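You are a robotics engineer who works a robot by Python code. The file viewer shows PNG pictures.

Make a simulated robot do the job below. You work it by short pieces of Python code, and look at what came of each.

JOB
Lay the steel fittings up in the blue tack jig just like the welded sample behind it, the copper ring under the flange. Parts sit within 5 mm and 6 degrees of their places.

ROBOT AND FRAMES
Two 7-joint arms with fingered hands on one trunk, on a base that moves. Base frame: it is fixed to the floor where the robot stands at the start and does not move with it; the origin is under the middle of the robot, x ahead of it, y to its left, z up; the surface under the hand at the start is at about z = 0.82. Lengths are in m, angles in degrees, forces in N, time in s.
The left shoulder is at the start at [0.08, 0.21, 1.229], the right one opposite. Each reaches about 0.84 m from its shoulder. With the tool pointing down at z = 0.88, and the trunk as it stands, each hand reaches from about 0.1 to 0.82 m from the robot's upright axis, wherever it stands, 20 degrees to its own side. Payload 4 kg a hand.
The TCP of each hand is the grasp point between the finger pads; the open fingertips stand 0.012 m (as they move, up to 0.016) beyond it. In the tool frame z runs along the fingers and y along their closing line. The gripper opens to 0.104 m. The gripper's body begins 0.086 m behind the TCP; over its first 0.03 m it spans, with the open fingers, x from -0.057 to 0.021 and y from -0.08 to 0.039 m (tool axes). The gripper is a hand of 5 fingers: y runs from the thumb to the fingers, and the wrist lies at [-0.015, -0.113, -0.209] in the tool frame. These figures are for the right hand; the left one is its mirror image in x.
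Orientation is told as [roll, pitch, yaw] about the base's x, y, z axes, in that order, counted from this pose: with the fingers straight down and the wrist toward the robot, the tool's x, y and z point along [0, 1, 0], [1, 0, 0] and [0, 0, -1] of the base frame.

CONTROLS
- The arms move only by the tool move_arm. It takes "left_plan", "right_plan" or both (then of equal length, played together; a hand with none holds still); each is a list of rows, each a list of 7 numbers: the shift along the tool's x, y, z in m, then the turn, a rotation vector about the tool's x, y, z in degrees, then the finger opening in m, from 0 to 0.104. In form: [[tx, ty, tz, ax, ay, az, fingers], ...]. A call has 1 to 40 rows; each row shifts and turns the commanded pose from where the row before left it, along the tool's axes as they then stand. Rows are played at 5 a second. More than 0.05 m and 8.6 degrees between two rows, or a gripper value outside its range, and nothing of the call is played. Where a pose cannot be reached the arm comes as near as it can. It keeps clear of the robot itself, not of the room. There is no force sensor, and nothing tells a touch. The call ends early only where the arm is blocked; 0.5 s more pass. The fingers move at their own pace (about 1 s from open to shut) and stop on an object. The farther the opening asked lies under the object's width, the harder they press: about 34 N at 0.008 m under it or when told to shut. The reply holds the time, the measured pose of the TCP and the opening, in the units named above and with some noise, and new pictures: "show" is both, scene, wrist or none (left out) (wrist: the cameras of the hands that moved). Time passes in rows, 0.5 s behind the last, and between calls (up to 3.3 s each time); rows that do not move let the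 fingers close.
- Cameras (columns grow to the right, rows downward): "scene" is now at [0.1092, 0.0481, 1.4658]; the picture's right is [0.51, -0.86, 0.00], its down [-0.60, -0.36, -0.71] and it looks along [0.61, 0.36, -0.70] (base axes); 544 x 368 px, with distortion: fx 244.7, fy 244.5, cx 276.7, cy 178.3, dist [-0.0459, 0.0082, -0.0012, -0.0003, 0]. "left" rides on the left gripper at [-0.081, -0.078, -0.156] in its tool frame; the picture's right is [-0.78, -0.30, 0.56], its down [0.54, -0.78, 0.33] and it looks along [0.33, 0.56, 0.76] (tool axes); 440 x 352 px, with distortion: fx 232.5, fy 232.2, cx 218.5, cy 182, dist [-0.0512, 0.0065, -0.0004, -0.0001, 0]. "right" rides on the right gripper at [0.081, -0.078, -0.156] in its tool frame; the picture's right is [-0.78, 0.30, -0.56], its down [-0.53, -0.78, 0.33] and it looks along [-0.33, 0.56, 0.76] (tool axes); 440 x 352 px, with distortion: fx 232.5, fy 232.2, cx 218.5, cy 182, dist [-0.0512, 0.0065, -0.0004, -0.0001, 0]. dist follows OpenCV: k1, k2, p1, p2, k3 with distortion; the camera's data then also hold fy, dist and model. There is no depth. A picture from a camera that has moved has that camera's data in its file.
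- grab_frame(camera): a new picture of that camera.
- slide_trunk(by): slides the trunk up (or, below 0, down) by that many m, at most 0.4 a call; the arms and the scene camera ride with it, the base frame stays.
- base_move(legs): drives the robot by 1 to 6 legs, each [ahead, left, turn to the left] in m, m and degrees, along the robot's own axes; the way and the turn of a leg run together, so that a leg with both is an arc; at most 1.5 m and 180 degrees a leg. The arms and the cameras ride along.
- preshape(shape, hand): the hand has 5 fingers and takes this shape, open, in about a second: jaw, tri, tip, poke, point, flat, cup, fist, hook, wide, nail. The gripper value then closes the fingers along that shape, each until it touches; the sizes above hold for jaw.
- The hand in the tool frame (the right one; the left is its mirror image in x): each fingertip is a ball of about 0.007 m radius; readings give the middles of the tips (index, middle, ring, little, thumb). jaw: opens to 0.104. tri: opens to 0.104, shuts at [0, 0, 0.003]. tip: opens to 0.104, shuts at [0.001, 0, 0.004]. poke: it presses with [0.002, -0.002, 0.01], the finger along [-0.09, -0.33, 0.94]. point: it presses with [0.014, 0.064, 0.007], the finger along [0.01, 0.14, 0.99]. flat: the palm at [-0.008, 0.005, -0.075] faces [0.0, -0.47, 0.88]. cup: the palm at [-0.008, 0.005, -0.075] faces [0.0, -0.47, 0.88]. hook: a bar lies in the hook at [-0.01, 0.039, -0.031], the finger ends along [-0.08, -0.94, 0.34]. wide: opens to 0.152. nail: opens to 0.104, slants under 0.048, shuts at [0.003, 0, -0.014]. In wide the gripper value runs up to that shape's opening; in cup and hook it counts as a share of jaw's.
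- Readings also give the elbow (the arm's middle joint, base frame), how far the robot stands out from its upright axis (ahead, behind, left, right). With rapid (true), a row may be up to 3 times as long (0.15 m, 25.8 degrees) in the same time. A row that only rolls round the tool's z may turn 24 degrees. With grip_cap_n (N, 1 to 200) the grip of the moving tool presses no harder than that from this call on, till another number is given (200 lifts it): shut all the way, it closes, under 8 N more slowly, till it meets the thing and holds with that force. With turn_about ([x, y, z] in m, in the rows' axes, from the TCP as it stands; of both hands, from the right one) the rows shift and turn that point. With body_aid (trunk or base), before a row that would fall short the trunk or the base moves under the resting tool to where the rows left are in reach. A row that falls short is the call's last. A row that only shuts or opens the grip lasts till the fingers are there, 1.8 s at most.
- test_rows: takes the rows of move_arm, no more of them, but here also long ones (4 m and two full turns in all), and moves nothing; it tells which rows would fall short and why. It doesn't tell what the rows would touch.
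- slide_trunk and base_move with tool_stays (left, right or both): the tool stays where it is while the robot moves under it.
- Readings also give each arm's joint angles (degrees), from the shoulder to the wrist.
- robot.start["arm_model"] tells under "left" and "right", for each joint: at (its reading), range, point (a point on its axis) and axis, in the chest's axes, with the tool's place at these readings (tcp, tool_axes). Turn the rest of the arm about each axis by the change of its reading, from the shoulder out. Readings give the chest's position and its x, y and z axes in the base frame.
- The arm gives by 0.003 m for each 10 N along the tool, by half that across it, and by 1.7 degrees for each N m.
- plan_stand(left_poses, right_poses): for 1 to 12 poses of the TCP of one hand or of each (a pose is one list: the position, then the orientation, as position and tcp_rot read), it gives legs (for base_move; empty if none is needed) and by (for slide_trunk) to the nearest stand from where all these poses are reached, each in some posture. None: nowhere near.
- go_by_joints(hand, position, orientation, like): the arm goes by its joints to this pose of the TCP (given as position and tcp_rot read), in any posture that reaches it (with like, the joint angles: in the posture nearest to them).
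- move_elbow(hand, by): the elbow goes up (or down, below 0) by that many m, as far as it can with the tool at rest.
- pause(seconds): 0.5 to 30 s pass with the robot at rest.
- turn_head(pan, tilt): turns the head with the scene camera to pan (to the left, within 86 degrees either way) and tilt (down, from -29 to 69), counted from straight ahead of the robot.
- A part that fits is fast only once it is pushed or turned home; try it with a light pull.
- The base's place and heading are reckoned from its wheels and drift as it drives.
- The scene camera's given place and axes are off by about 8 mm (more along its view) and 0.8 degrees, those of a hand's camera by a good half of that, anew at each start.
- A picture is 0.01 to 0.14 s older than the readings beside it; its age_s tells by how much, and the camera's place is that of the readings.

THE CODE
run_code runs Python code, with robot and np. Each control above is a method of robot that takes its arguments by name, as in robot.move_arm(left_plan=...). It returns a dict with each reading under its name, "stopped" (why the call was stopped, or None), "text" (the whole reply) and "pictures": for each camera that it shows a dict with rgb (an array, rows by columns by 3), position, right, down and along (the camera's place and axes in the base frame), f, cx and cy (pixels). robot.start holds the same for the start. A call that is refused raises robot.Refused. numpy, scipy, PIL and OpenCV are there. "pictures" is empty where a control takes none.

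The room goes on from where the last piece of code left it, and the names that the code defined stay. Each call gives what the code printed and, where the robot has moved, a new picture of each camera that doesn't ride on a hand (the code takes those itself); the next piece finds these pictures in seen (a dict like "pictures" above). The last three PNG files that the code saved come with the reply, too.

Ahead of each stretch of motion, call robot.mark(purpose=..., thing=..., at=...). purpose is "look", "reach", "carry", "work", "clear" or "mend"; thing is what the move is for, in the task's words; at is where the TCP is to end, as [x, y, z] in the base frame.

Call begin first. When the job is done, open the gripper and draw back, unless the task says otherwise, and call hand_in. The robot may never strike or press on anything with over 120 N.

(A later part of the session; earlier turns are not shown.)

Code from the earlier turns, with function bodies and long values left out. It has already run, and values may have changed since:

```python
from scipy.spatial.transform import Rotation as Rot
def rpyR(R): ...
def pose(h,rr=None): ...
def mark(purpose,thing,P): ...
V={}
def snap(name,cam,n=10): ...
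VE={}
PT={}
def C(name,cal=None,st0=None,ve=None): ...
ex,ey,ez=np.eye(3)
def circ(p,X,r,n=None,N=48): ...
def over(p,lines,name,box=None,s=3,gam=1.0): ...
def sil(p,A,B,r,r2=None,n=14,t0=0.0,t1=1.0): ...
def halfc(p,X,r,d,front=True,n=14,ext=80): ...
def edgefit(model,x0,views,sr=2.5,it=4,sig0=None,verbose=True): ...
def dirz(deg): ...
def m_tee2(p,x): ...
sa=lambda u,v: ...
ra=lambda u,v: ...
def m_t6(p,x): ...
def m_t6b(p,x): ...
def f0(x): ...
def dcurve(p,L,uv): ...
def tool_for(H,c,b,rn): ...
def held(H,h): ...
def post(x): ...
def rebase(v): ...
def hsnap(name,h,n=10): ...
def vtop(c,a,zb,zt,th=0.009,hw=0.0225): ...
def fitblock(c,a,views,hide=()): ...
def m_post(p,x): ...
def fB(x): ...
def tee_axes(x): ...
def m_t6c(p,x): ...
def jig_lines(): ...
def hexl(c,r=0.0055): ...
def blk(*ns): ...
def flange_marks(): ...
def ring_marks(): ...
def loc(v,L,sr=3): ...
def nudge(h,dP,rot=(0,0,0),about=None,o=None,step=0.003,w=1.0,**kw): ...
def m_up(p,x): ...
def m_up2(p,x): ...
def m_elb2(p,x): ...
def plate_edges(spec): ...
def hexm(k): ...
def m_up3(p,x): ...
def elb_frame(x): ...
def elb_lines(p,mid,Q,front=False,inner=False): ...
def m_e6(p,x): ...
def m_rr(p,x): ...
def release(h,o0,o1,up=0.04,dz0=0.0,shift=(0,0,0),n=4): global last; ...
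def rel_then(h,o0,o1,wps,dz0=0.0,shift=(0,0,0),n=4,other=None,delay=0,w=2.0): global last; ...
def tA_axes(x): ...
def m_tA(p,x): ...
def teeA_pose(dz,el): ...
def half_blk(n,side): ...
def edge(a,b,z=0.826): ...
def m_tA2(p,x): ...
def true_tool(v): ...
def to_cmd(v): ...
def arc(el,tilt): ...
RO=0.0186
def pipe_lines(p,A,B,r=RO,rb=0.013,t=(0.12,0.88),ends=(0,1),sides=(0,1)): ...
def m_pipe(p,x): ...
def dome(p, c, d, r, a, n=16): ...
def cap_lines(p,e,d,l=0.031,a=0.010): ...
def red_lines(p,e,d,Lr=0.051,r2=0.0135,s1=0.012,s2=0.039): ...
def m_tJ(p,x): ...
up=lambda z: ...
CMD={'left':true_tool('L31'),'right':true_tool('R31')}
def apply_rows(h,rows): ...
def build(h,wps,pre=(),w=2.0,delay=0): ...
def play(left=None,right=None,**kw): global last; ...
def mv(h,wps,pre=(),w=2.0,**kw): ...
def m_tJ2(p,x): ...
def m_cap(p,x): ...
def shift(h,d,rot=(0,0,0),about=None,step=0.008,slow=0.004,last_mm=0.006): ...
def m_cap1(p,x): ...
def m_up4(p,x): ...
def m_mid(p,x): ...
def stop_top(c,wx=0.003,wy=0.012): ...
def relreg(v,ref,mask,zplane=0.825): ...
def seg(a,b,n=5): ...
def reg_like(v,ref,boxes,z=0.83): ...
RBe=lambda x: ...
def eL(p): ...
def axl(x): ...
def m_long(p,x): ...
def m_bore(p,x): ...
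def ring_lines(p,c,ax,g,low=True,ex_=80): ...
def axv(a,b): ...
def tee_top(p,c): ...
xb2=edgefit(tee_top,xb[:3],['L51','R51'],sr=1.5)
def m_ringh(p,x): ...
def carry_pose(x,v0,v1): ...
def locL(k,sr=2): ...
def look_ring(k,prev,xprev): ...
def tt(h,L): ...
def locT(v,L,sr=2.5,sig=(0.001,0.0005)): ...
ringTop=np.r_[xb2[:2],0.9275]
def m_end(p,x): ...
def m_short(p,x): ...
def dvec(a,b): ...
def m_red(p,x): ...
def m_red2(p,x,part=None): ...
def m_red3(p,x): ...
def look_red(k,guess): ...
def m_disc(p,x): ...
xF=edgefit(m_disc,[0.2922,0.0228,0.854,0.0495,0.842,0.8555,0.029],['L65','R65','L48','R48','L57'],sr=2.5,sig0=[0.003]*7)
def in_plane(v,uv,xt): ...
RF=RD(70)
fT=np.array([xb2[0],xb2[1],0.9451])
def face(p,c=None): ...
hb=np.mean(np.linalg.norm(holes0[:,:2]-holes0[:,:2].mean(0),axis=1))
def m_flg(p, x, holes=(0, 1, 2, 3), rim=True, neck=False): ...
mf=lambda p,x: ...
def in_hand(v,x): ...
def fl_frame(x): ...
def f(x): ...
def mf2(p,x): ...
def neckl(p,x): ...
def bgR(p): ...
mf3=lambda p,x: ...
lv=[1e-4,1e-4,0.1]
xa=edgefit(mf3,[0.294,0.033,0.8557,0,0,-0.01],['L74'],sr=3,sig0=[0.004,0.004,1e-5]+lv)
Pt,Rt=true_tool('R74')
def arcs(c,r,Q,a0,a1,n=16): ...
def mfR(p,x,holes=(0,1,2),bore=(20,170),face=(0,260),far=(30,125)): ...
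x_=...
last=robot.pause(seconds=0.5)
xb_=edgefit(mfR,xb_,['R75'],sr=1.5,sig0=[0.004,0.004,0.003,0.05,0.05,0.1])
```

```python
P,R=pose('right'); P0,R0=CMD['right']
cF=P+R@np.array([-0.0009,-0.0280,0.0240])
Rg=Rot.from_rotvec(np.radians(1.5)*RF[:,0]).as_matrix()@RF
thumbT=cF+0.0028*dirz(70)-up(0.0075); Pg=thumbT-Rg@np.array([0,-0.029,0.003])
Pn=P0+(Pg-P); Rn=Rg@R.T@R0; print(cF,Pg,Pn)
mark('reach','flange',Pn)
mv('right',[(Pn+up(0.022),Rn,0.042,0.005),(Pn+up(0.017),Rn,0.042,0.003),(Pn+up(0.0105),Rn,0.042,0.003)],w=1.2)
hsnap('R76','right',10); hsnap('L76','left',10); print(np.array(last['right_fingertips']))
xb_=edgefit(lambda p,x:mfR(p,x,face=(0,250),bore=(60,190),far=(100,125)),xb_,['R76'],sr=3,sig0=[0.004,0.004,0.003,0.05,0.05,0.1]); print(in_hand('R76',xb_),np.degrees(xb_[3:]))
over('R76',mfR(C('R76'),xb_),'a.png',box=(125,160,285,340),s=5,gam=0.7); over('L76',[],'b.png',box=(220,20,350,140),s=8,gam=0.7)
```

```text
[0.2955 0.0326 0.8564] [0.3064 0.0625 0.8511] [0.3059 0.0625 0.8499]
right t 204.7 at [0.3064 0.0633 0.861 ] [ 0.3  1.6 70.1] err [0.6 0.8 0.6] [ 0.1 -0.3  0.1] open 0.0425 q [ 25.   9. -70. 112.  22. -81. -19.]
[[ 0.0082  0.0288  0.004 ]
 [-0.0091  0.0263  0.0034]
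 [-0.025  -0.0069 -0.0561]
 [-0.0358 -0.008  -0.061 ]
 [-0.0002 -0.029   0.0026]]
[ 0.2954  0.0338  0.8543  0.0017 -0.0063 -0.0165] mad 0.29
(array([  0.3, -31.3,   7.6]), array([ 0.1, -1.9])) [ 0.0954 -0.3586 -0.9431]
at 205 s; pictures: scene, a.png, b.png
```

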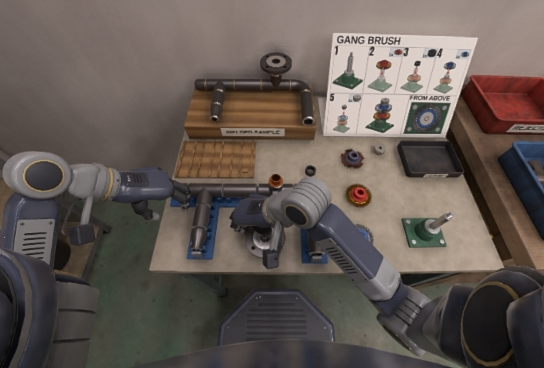

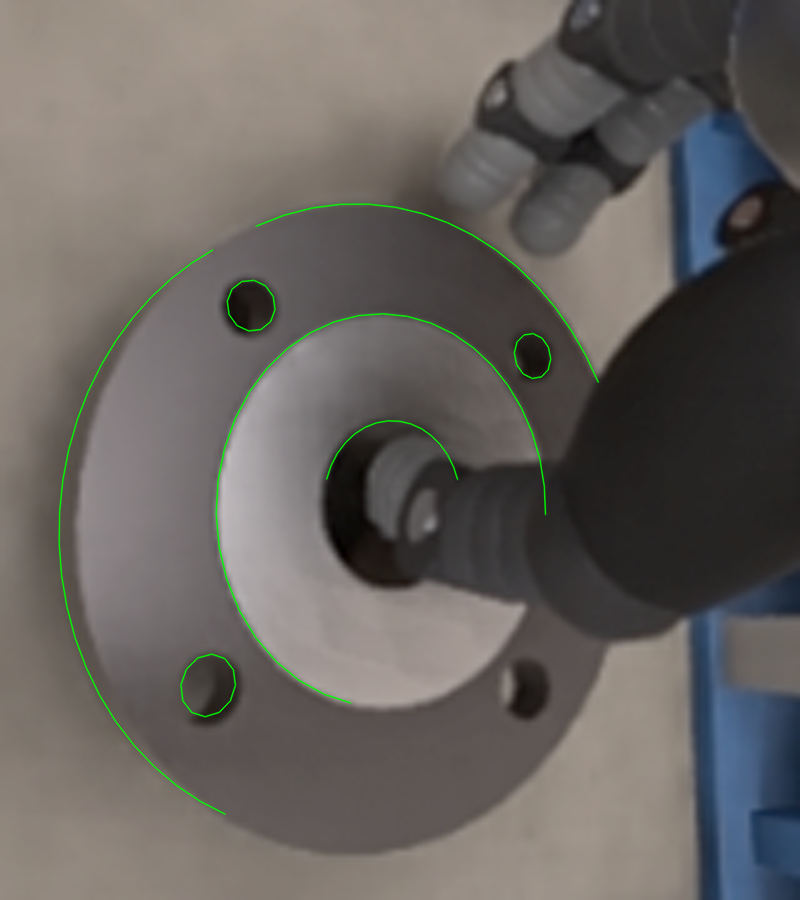

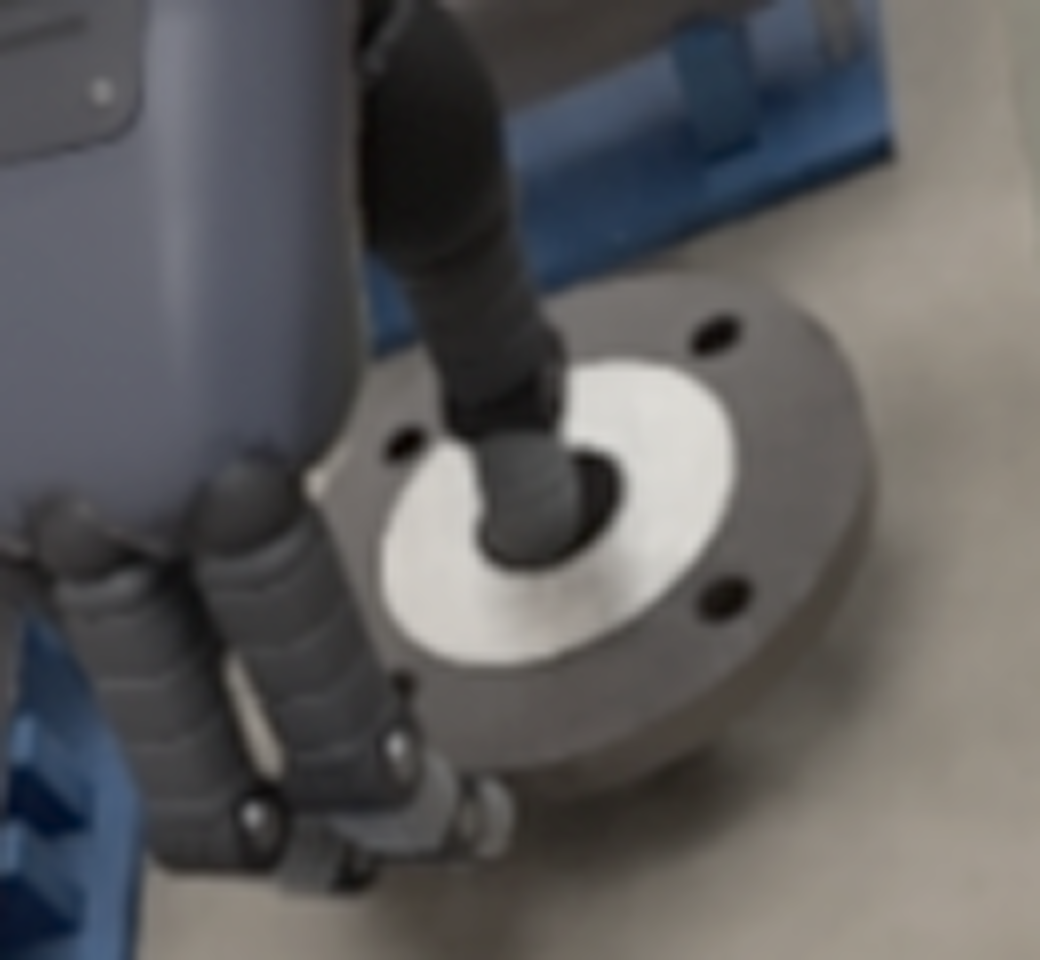

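```python
mv('right',[(Pn,Rn,0.042,0.0035)],w=1.0)
hsnap('R77','right',10); hsnap('L77','left',10); print(np.array(last['right_fingertips']))
mfB=lambda p,x:mfR(p,x,face=(100,255),bore=(130,215),far=(100,125),holes=(0,1,2))
xb_=edgefit(mfB,[0.2954,0.0328,0.8563,0,0,-0.009],['R77'],sr=3,sig0=[0.004,0.004,0.003,0.05,0.05,0.1]); xb_=edgefit(mfB,xb_,['R77'],sr=1.5,sig0=[0.004,0.004,0.003,0.05,0.05,0.1]); print(in_hand('R77',xb_),np.degrees(xb_[3:]))
over('R77',mfB(C('R77'),xb_),'a.png',box=(125,160,285,340),s=5,gam=0.7); over('L77',[],'b.png',box=(220,20,350,140),s=8,gam=0.7)
```

```text
right t 205.8 at [0.3061 0.0638 0.8496] [ 0.3  1.6 70.1] err [ 0.2  1.3 -0.3] [ 0.1 -0.3  0.1] open 0.0425 q [ 26.   7. -70. 110.  21. -80. -22.]
[[ 0.0082  0.0288  0.004 ]
 [-0.0091  0.0263  0.0034]
 [-0.025  -0.0069 -0.0561]
 [-0.0358 -0.008  -0.061 ]
 [-0.0002 -0.029   0.0026]]
[ 0.2954  0.0335  0.8538  0.009  -0.0273 -0.0108] mad 0.25
[ 0.2954  0.0335  0.8536  0.0151 -0.0303 -0.0168] mad 0.21
(array([ -0.3, -32.2,  -3.1]), array([-1.1, -2.9])) [ 0.8632 -1.7366 -0.9619]
at 206 s; pictures: scene, a.png, b.png
```

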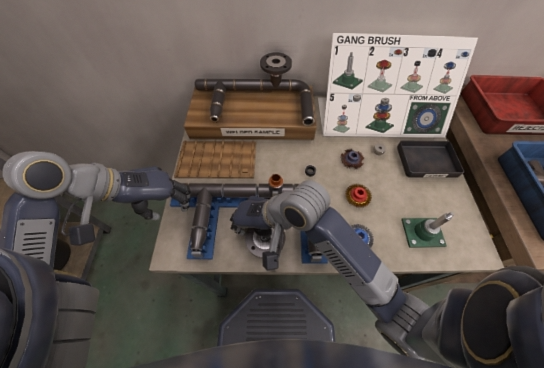

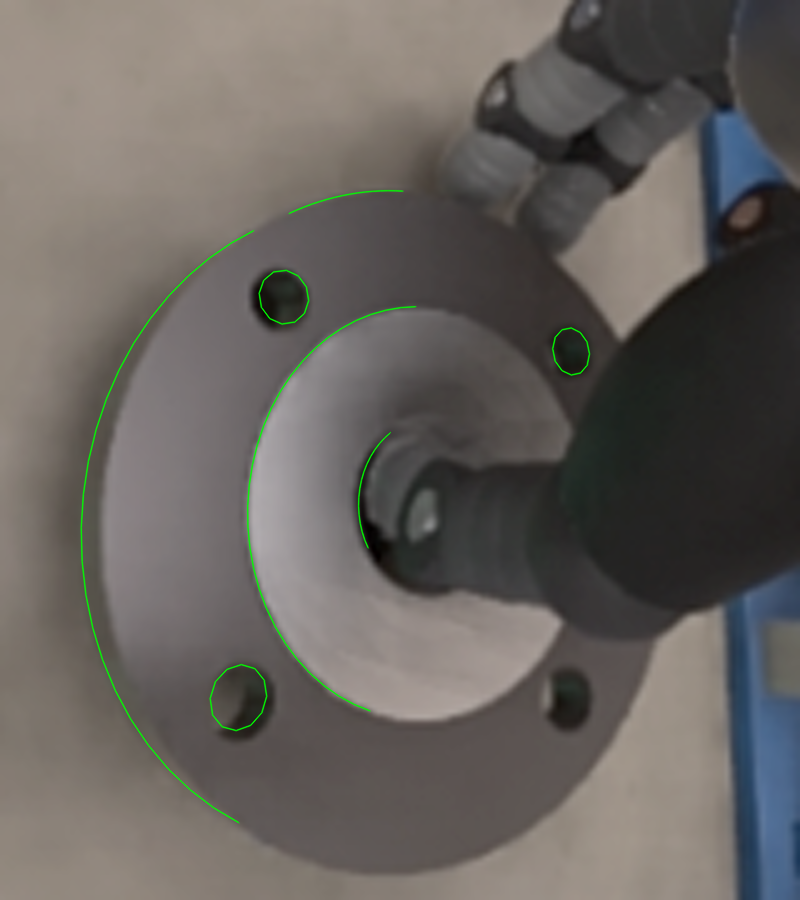

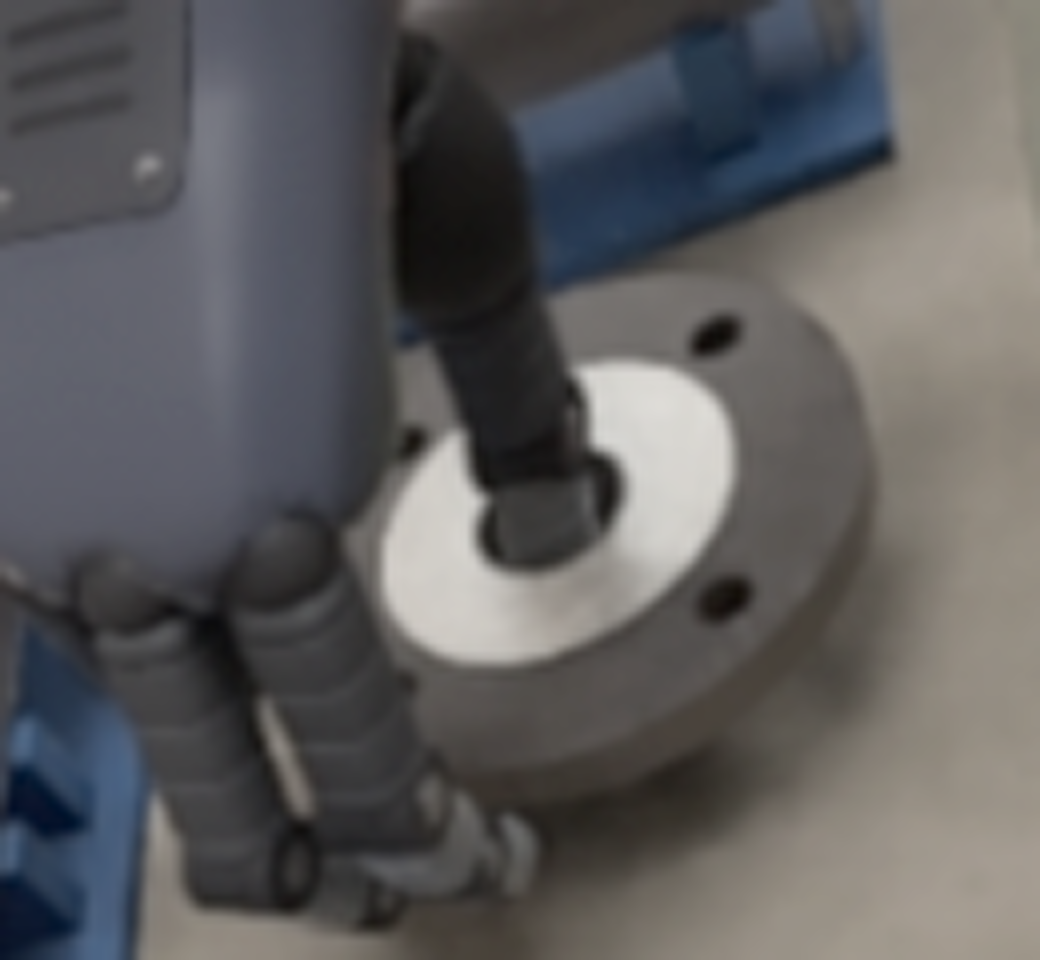

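```python
def mfB(p,x):
    c,Q=fl_frame(x); n=Q[:,2]; L=[arcs(c,xF[6],Q,60,295,40),arcs(c-0.0013*n,xF[3],Q,95,125,8),arcs(c-0.0013*n,xF[3],Q,275,320,14),arcs(c,0.0126,Q,150,240,10)]
    for i in (0,1,2,3): L.append(circ(p,c+Q@(hb*dirz((225,135,45,-45)[i]))-0.0013*n,0.0042,n,N=12))
    L.append(halfc(p,c-(xF[5]-xF[4])*n,xF[3],n,ext=70,n=30)); return L
def fitfl(v,g,sr=3):
    x=edgefit(mfB,g,[v],sr=sr,sig0=[0.004,0.004,0.004,0.1,0.1,0.1],verbose=False); x=edgefit(mfB,x,[v],sr=1.5,sig0=[0.004,0.004,0.004,0.1,0.1,0.1]); print(in_hand(v,x),np.degrees(x[3:])); return x
for g in ([0.2954,0.0328,0.8563,0,0,-0.009],[0.2954,0.0328,0.8545,0,0,-0.009]): xb_=fitfl('R77',g)
over('R77',mfB(C('R77'),xb_),'a.png',box=(125,160,285,340),s=5,gam=0.7)
```

```text
[ 0.295   0.0332  0.8551  0.0107  0.0007 -0.0077] mad 0.22
(array([  0.1, -32.6,  -4.6]), array([-0.3, -1.4])) [ 0.6117  0.0426 -0.4405]
[ 0.295   0.0332  0.8551  0.0107  0.0007 -0.0077] mad 0.22
(array([  0.1, -32.6,  -4.6]), array([-0.3, -1.4])) [ 0.6116  0.0427 -0.4405]
at 206 s; pictures: a.png
```

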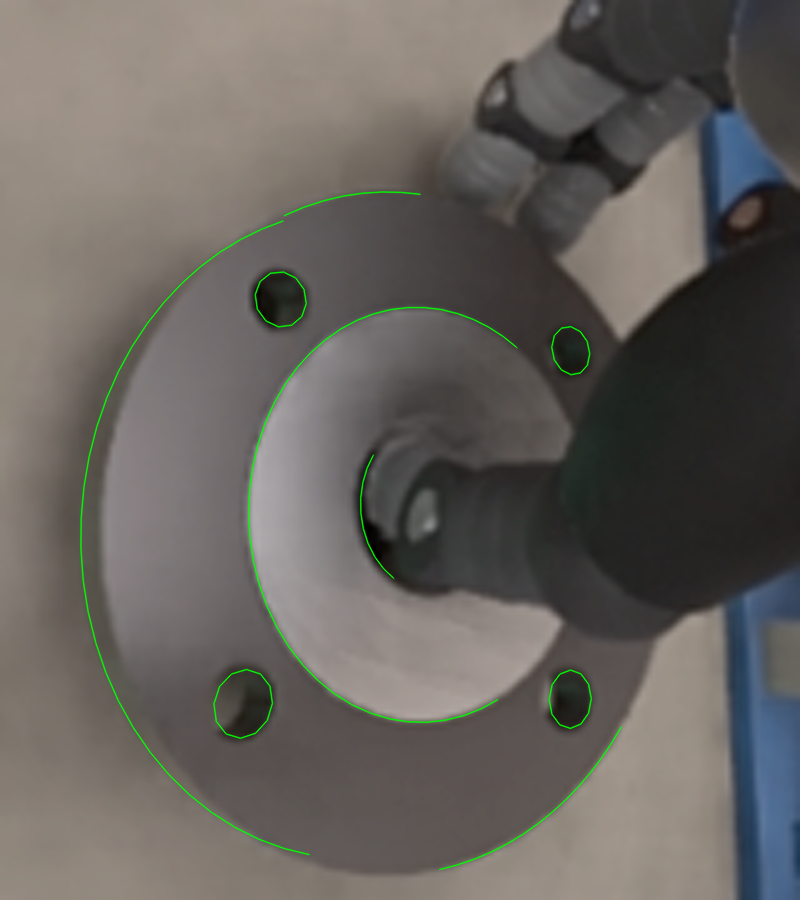

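```python
play(right=[[0,0,0,0,0,0,0.016]]); print(np.array(last['right_fingertips']))
hsnap('R78','right',10); hsnap('L78','left',10)
xg0=fitfl('R78',xb_)
over('R78',mfB(C('R78'),xg0),'a.png',box=(125,160,285,340),s=5,gam=0.7); over('L78',[],'b.png',box=(220,20,350,140),s=8,gam=0.7)
```

```text
right t 206.9 at [0.3062 0.0632 0.8495] [ 0.3  1.5 70.1] err [ 0.3  0.7 -0.4] [ 0.2 -0.3  0.1] open 0.0252 q [ 26.   7. -70. 110.  21. -80. -22.]
[[ 0.0091  0.021   0.0046]
 [-0.0107  0.0204  0.0025]
 [-0.0251 -0.0064 -0.0598]
 [-0.0359 -0.0065 -0.0655]
 [ 0.     -0.0213  0.0032]]
[ 0.2955  0.0336  0.8555  0.0114  0.0025 -0.0151] mad 0.18
(array([  0. , -31.6,  -5.2]), array([-0.3, -1.1])) [ 0.6517  0.144  -0.8635]
at 207 s; pictures: scene, a.png, b.png
```

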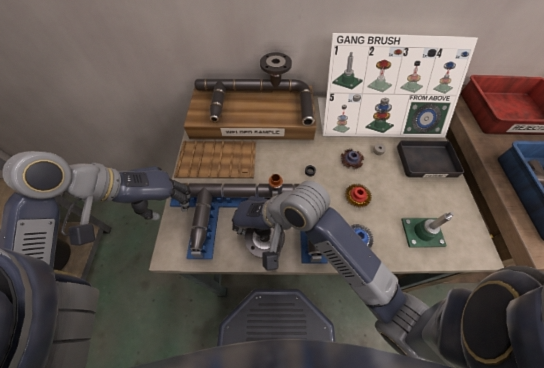

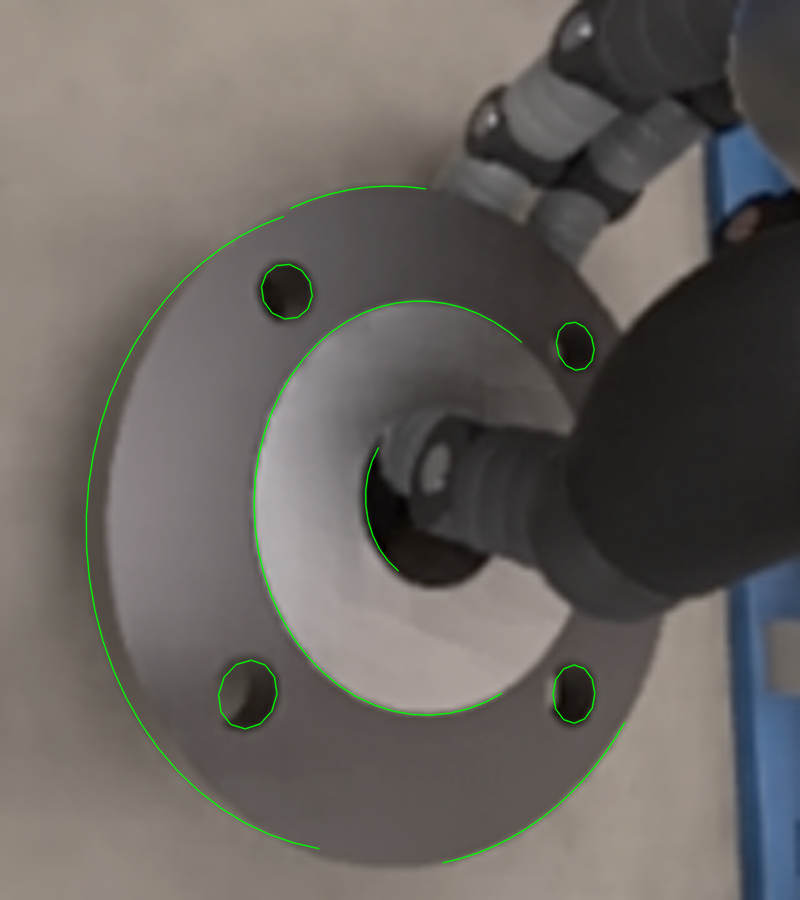

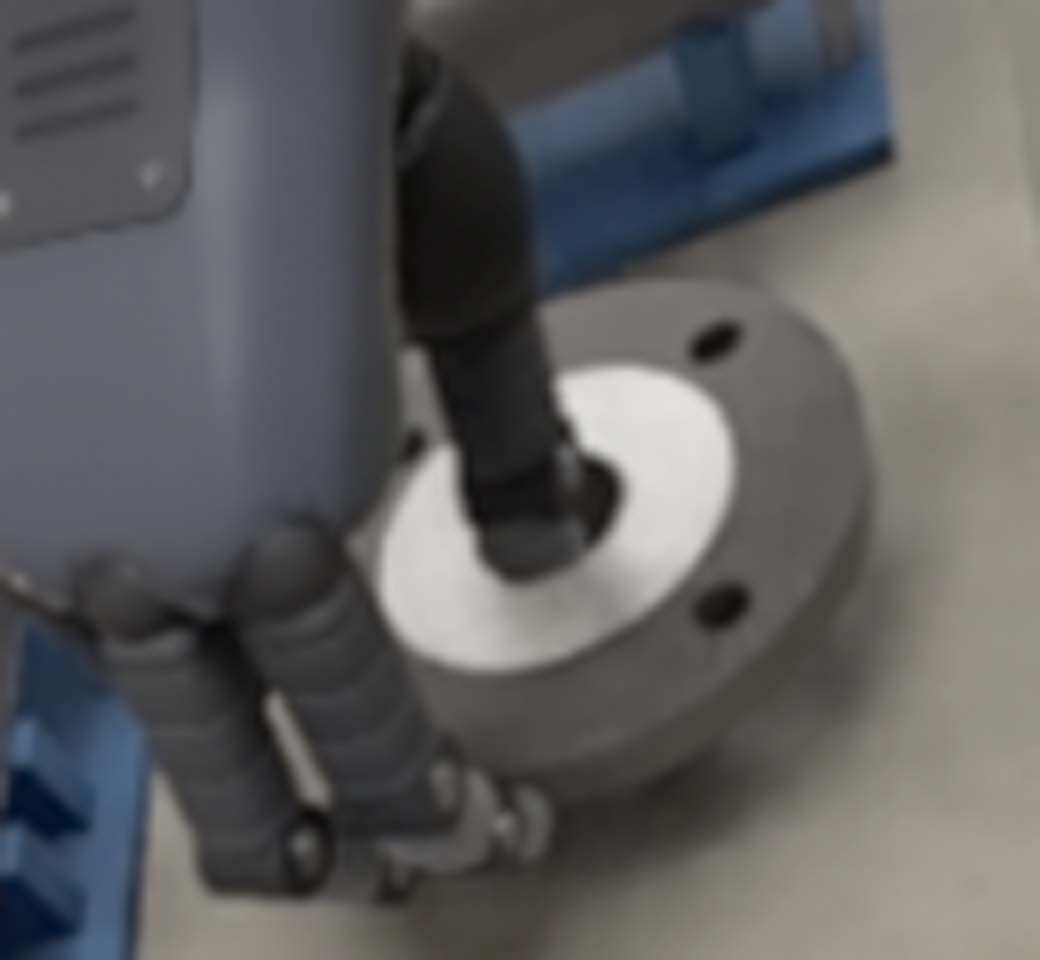

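```python
P0,R0=CMD['right']
mark('carry','flange',fT+0.0316*dirz(71))
mv('right',[(P0+up(0.009),R0,None,0.003)],w=1.0); print(np.array(last['right_fingertips']))
hsnap('R79','right',10); hsnap('L79','left',10)
xg1=fitfl('R79',xg0+[0,0,0.007,0,0,0],sr=5)
over('R79',mfB(C('R79'),xg1),'a.png',box=(125,160,285,340),s=5,gam=0.7); over('L79',[],'b.png',box=(220,20,350,140),s=8,gam=0.7)
```

```text
right t 208.4 at [0.3058 0.0647 0.8572] [ 0.3  1.2 70. ] err [-0.1  2.2 -1.7] [ 0.5 -0.4  0. ] open 0.0236 q [ 25.   8. -70. 111.  21. -80. -21.]
[[ 0.0086  0.02    0.0037]
 [-0.0091  0.0196  0.0029]
 [-0.0256 -0.005  -0.0653]
 [-0.0374 -0.0045 -0.0702]
 [ 0.0018 -0.0229  0.0027]]
[ 0.2946  0.0341  0.8608 -0.0085 -0.0434 -0.0004] mad 0.18
(array([  0.1, -32.6,  -3. ]), array([-0.1, -3.7])) [-0.4887 -2.4872 -0.0236]
at 208 s; pictures: scene, a.png, b.png
```

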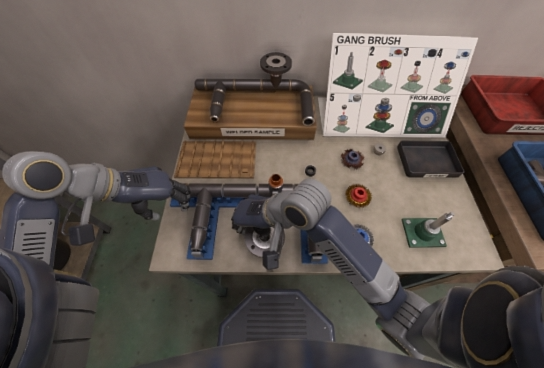

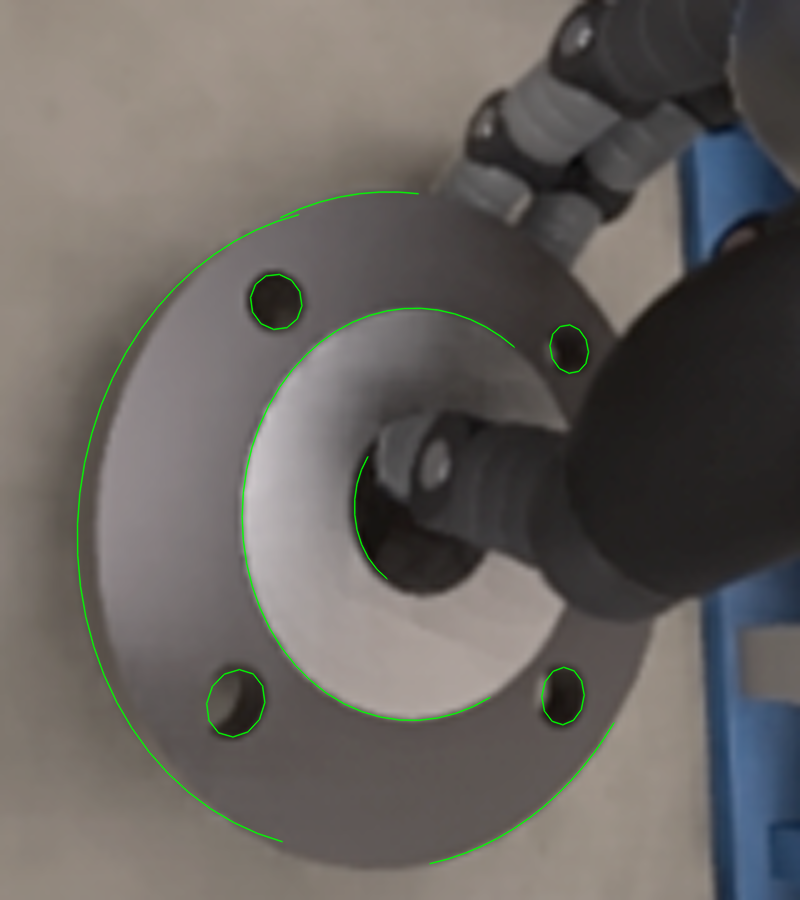

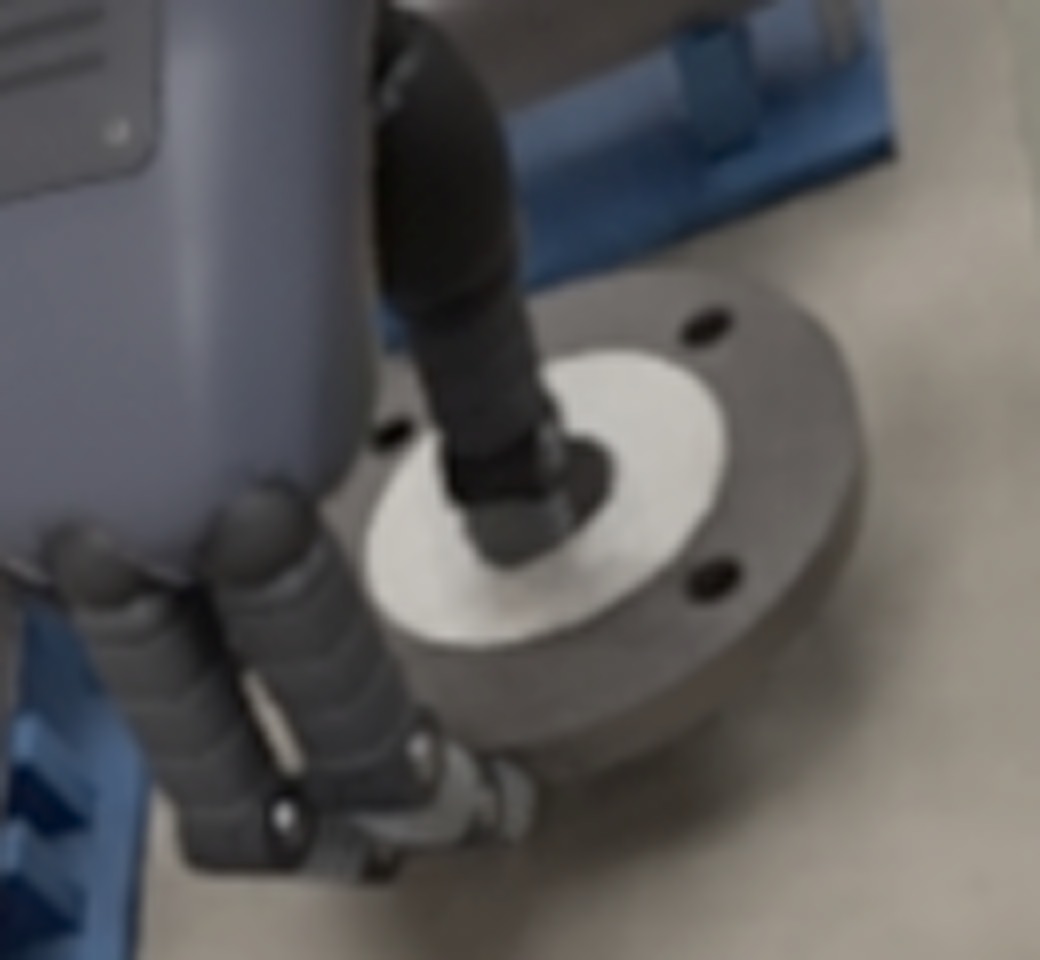

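```python
last=robot.pause(seconds=1.0); print(pose('right')[0],last['right_opening'],np.array(last['right_fingertips']))
hsnap('R80','right',10)
xg2=fitfl('R80',xg1,sr=5)
over('R80',mfB(C('R80'),xg2),'a.png',box=(125,160,285,340),s=5,gam=0.7)
```

```text
[0.3059 0.0646 0.8572] 0.0236 [[ 0.0094  0.0205  0.0029]
 [-0.0091  0.0196  0.0029]
 [-0.0252 -0.0039 -0.0658]
 [-0.0374 -0.0045 -0.0702]
 [ 0.0006 -0.0231  0.0035]]
[ 0.2953  0.0338  0.8607 -0.0115 -0.0483  0.0252] mad 0.18
(array([ -0.6, -32.7,  -2.9]), array([-0., -4.])) [-0.6609 -2.7691  1.4416]
at 209 s; pictures: scene, a.png
```

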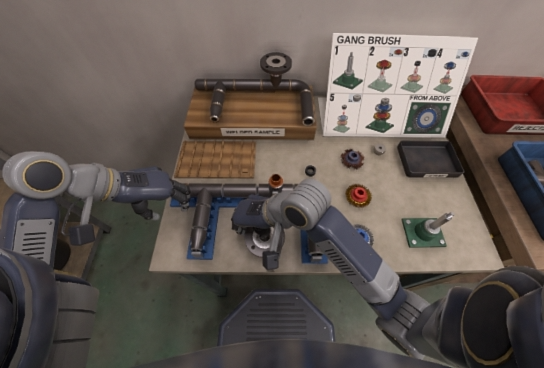

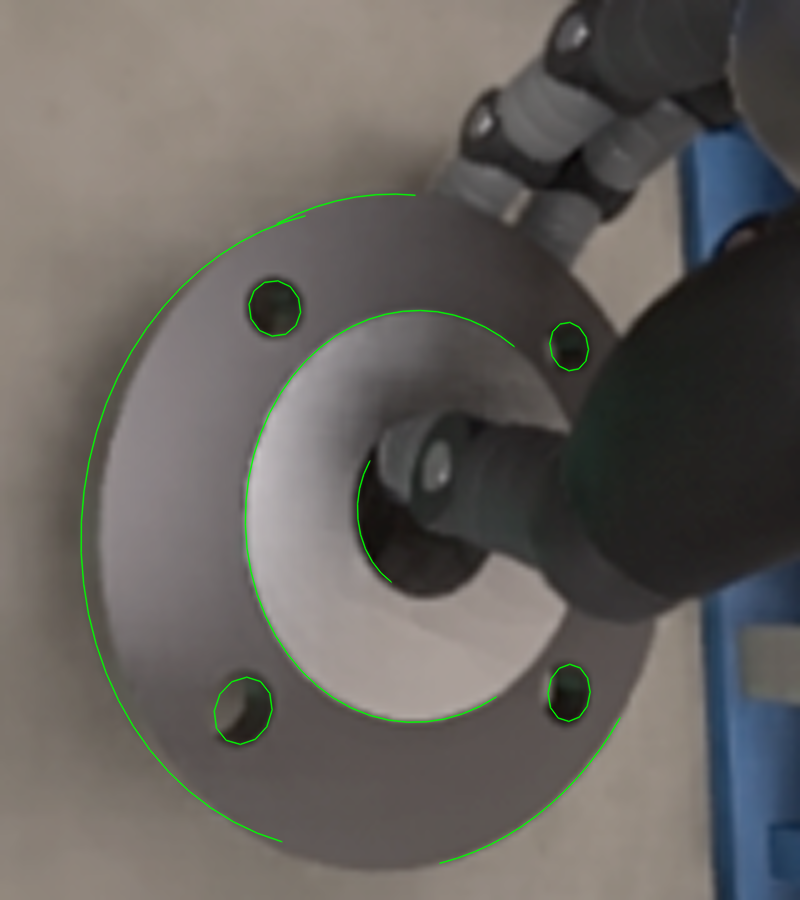

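```python
def tool_to(xnow,cT,yawT=0.3,lean=(0,0)):
    """command pose that brings the held flange to centre cT, level"""
    P0,R0=CMD['right']; c,Q=fl_frame(xnow); _,QT=fl_frame([0,0,0,lean[0],lean[1],np.radians(yawT)]); D=QT@Q.T
    return cT+D@(P0-c),D@R0
xn=xg2.copy(); xn[3]-=0.010; xn[4]-=0.002
hvF=np.array([xb2[0],xb2[1],0.974]); Ph,Rh=tool_to(xn,hvF,yawT=0.8); P0,R0=CMD['right']; print(Ph,rpyR(Rh))
mv('right',[(P0+up(0.015),R0,None,0.008),(P0+up(0.06)+[0.004,0,0],Rh,None,0.017),(np.array([0.335,0.058,Ph[2]-0.008]),Rh,None,0.02),(Ph+[-0.045,0.008,0.007],Rh,None,0.02),(Ph+[-0.01,0.002,0.005],Rh,None,0.014),(Ph,Rh,None,0.006)])
print(np.array(last['right_fingertips']))
hsnap('R81','right',10); hsnap('L81','left',10); snap('S81','scene',10)
xg3=fitfl('R81',[*hvF,0,0,0.014],sr=5)
over('R81',mfB(C('R81'),xg3),'a.png',s=2.5,gam=0.7); over('L81',[],'b.png',box=(130,0,260,130),s=8,gam=0.7)
```

```text
[0.4323 0.037  0.9705] [ 0.674   4.9317 69.3713]
right t 213.8 at [0.4316 0.0379 0.971 ] [ 0.4  4.7 69. ] err [-0.8  0.9  0.5] [ 0.1 -0.3 -0.3] open 0.0236 q [ 10.  45. -48.  98.  48. -93. -12.]
[[ 0.0094  0.0202  0.0035]
 [-0.0081  0.0196  0.0024]
 [-0.0252 -0.0039 -0.0658]
 [-0.0374 -0.0045 -0.0702]
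 [ 0.0013 -0.0221  0.0031]]
[ 0.4197  0.0075  0.9768  0.0181 -0.0036 -0.0014] mad 0.23
(array([  0.2, -33. ,  -3.1]), array([-0.6, -4.5])) [ 1.0371 -0.2061 -0.0824]
at 214 s; pictures: scene, a.png, b.png
```

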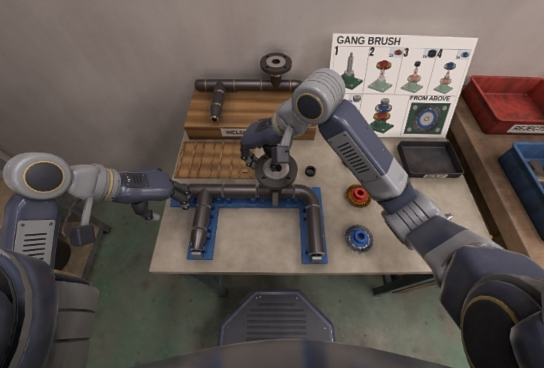

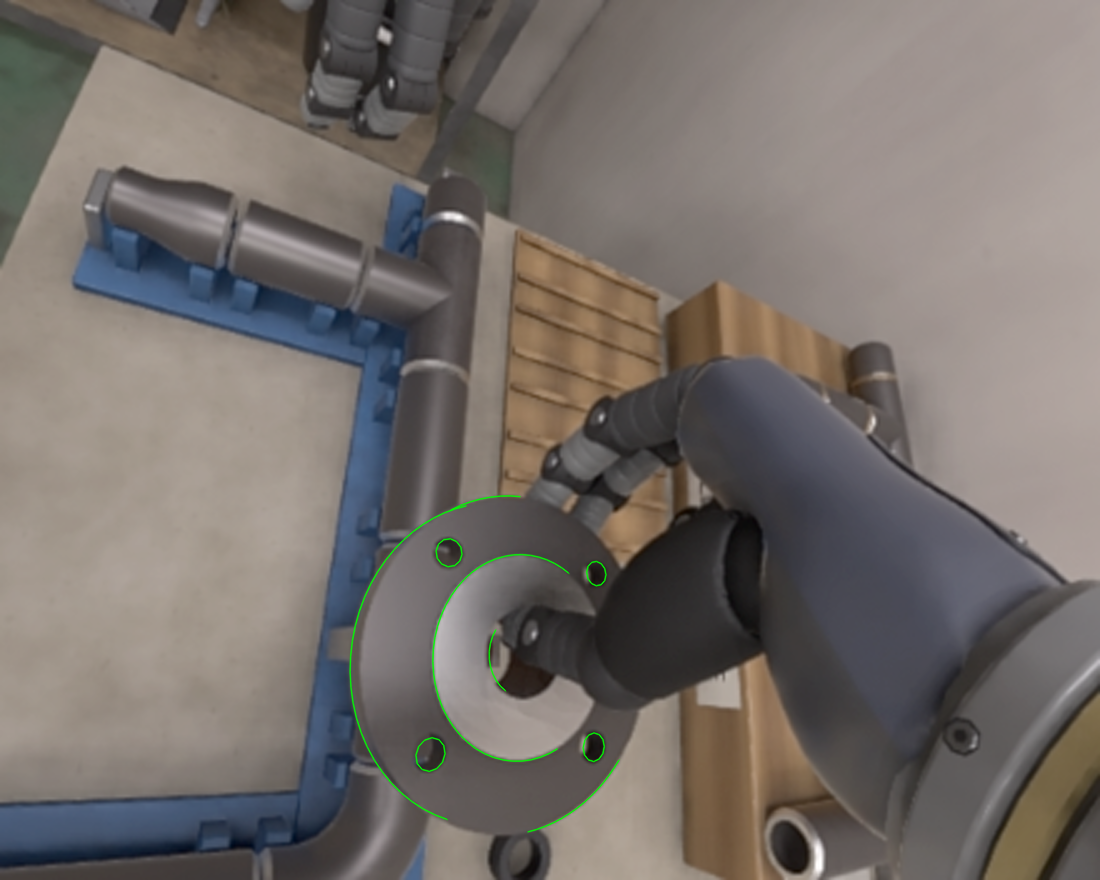

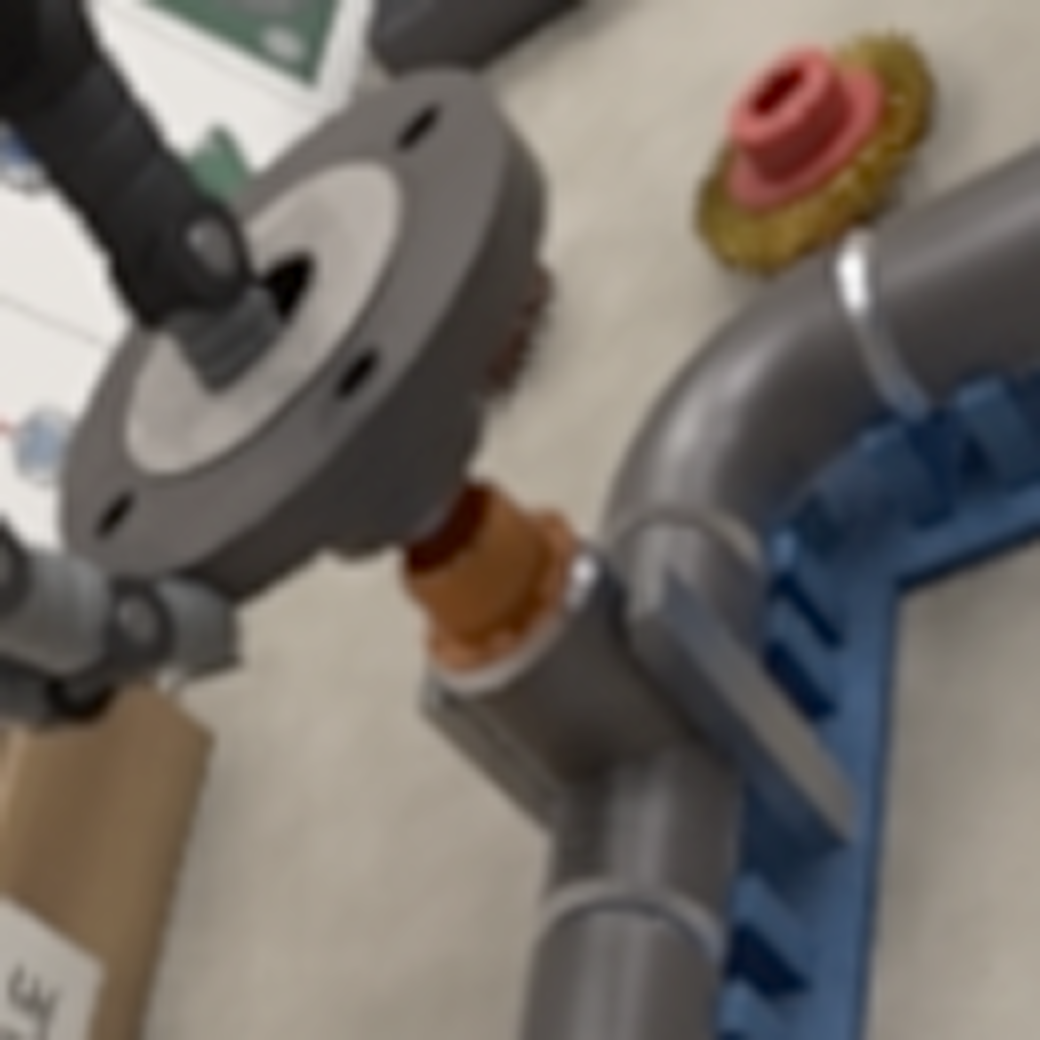

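```python
LB2=[(255,100,345,240),(215,20,335,110),(190,110,235,190),(285,185,345,240)]
def locLL(v):
    reg_like(v,'L65',[(225,100,345,240),(285,0,335,45),(195,110,235,190),(225,50,262,90)])
locLL('L81')
def ring_top(p,x): return [circ(p,x[:3],0.0102,ez,N=20)]
rt=edgefit(ring_top,ringTop,['L65','L55','L57','S65','R54'],sr=1.5)
def mfAll(p,x):
    if p['cam']=='right': return mfB(p,x)
    c,Q=fl_frame(x); n=Q[:,2]
    if p['cam']=='left':
        L=[arcs(c,xF[6],Q,20,260,36),arcs(c-0.0013*n,xF[3],Q,200,270,14),halfc(p,c-0.0131*n,xF[3],n,ext=80,n=30)[[0,1,2,3,4,5,6,7,20,21,22,23,24,25,26,27,28,29]][:8],halfc(p,c-0.0131*n,xF[3],n,ext=80,n=30)[22:]]
        return L+[circ(p,c+Q@(hb*dirz(a))-0.0013*n,0.0042,n,N=12) for a in(225,135,45)]
    return [arcs(c,xF[6],Q,100,260,24),halfc(p,c-0.0131*n,xF[3],n,ext=80,n=24)]+[circ(p,c+Q@(hb*dirz(a))-0.0013*n,0.0042,n,N=12) for a in(225,135)]
def bg81(p): return bgR(p)+sil(p,[0.4219,0.09,0.8612],[0.4217,0.14,0.8612],RO,n=8)+edge(PT['RBnl'][:2]+[0.06,0.001],PT['inR'][:2],0.8245)+edge((0.3885,-0.05),(0.388,0.16),0.8245)
over('R81',bg81(C('R81')),'c.png',box=(0,40,260,352),s=3.3,gam=0.7)
xg4=edgefit(mfAll,xg3,['R81','L81','S81'],sr=2.5,sig0=[0.004]*3+[0.05]*3); print(np.degrees(xg4[3:]))
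over('L81',mfAll(C('L81'),xg4)+ring_top(C('L81'),rt)+neckl(C('L81'),xg4)[2:],'b.png',box=(130,0,230,100),s=10,gam=0.6)
over('S81',mfAll(C('S81'),xg4),'a.png',box=(245,140,310,210),s=12,gam=0.6)
```

```text
L81 55 [ 0.5  0.  -0.2 -0.6  0.8 -2.2] 0.10747382305289932
[0.4221 0.0082 0.9276] mad 0.30
[ 0.4198  0.0076  0.9765  0.0124  0.0002 -0.0051] mad 0.25
[ 0.7079  0.0128 -0.2946]
at 214 s; pictures: c.png, b.png, a.png
```

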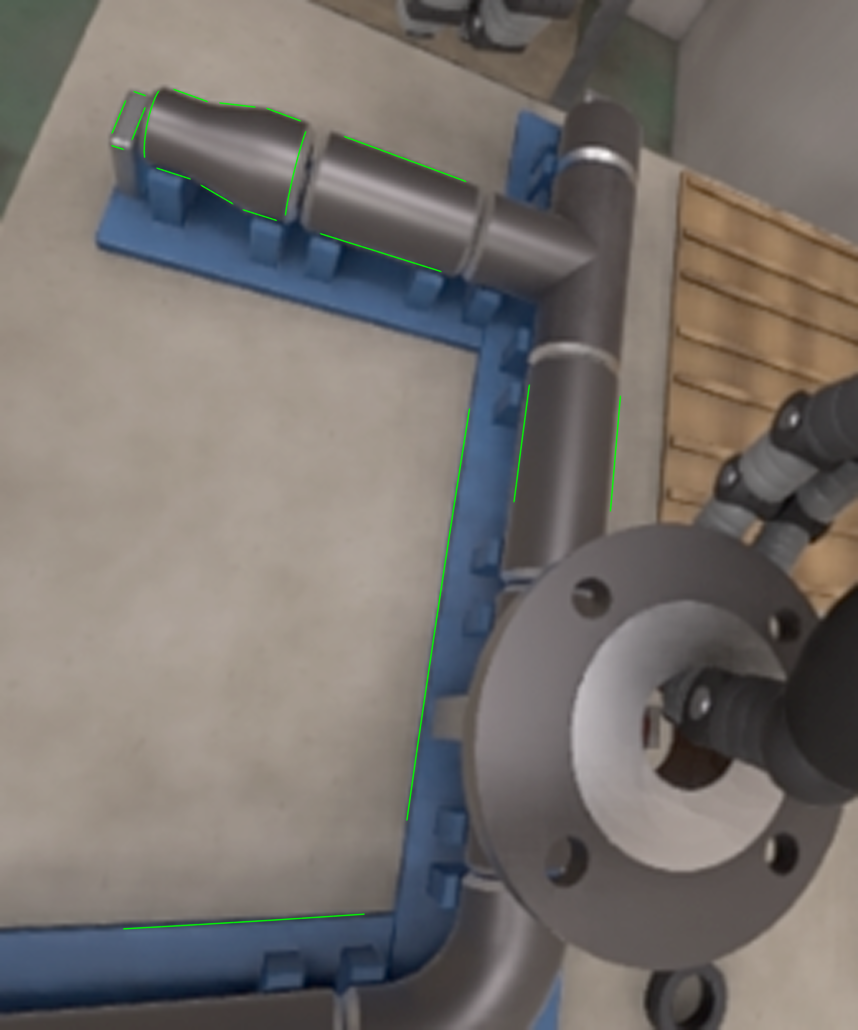

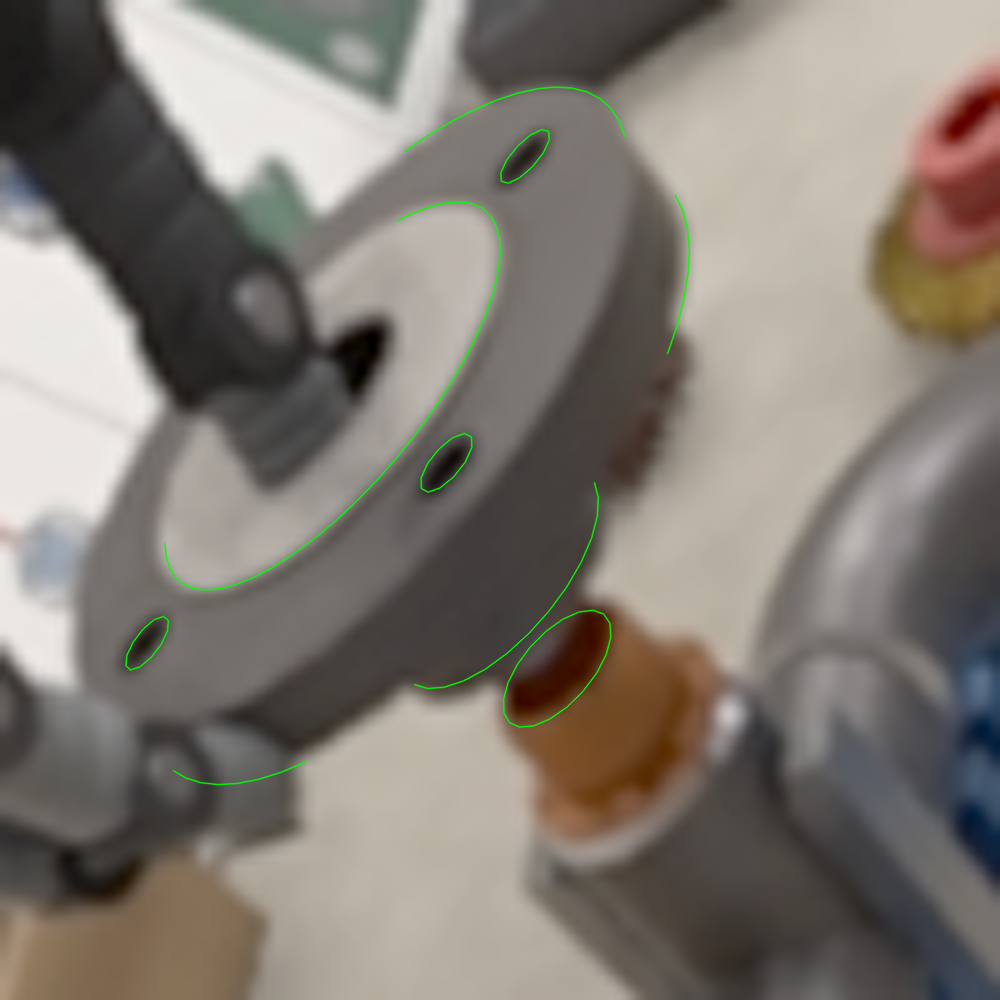

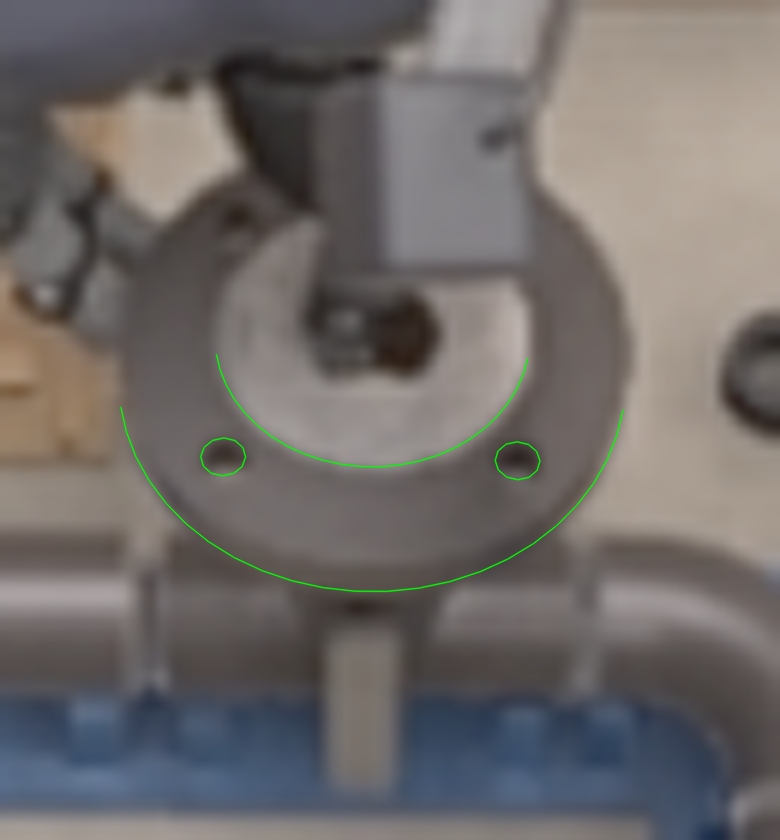

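```python
rc=np.array([0.4218,0.0084])
Pn,Rn=tool_to(xg4,np.array([*rc,0.9655]),yawT=0.3,lean=(0.003,0)); P0,R0=CMD['right']; print(Pn-P0)
mv('right',[(Pn+up(0.005),Rn,None,0.004),(Pn,Rn,None,0.003)],w=1.0)
def look_fl(k,g):
    hsnap('R'+k,'right',10); hsnap('L'+k,'left',10); snap('S'+k,'scene',10); locLL('L'+k)
    x=edgefit(mfAll,g,['R'+k,'L'+k,'S'+k],sr=3,sig0=[0.004]*3+[0.05]*3,verbose=False)
    x=edgefit(mfAll,x,['R'+k,'L'+k,'S'+k],sr=1.5,sig0=[0.004]*3+[0.05]*3); c,Q=fl_frame(x); print(np.degrees(x[3:]),'neck bottom',c-0.0357*Q[:,2],in_hand('R'+k,x))
    x2=edgefit(mfAll,x,['L'+k,'S'+k],sr=1.5,sig0=[0.004]*3+[0.01]*3)
    over('L'+k,mfAll(C('L'+k),x)+ring_top(C('L'+k),rt)+neckl(C('L'+k),x)[2:]+tee_top(C('L'+k),xb2)[1:],'b.png',box=(130,10,230,110),s=10,gam=0.6)
    over('R'+k,mfB(C('R'+k),x)+bg81(C('R'+k)),'a.png',box=(0,40,280,352),s=3.3,gam=0.7)
    over('L'+k,[],'c.png',box=(150,30,230,110),s=10,gam=0.6)
    return x
xg5=look_fl('82',[*rc,0.9655,0.003,0,0.005])
```

```text
[ 0.0018  0.0009 -0.0109]
right t 215.1 at [0.433  0.0381 0.9607] [-0.3  4.2 69.6] err [-1.1  0.1  1.1] [ 0.3 -0.6 -0.3] open 0.0236 q [ 10.  44. -49.  98.  47. -91. -14.]
L82 55 [ 0.5 -0.1 -0.  -0.5  1.  -2.1] 0.10454635891061059
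[ 0.4214  0.0077  0.9659 -0.0062 -0.003   0.0017] mad 0.21
[-0.3552 -0.1731  0.0996] neck bottom [0.4216 0.0078 0.9302] (array([  0.3, -32.8,  -2.8]), array([-0. , -4.5]))
[ 0.4215  0.008   0.9661 -0.0126 -0.0001  0.0011] mad 0.16
at 215 s; pictures: scene, b.png, a.png, c.png
```

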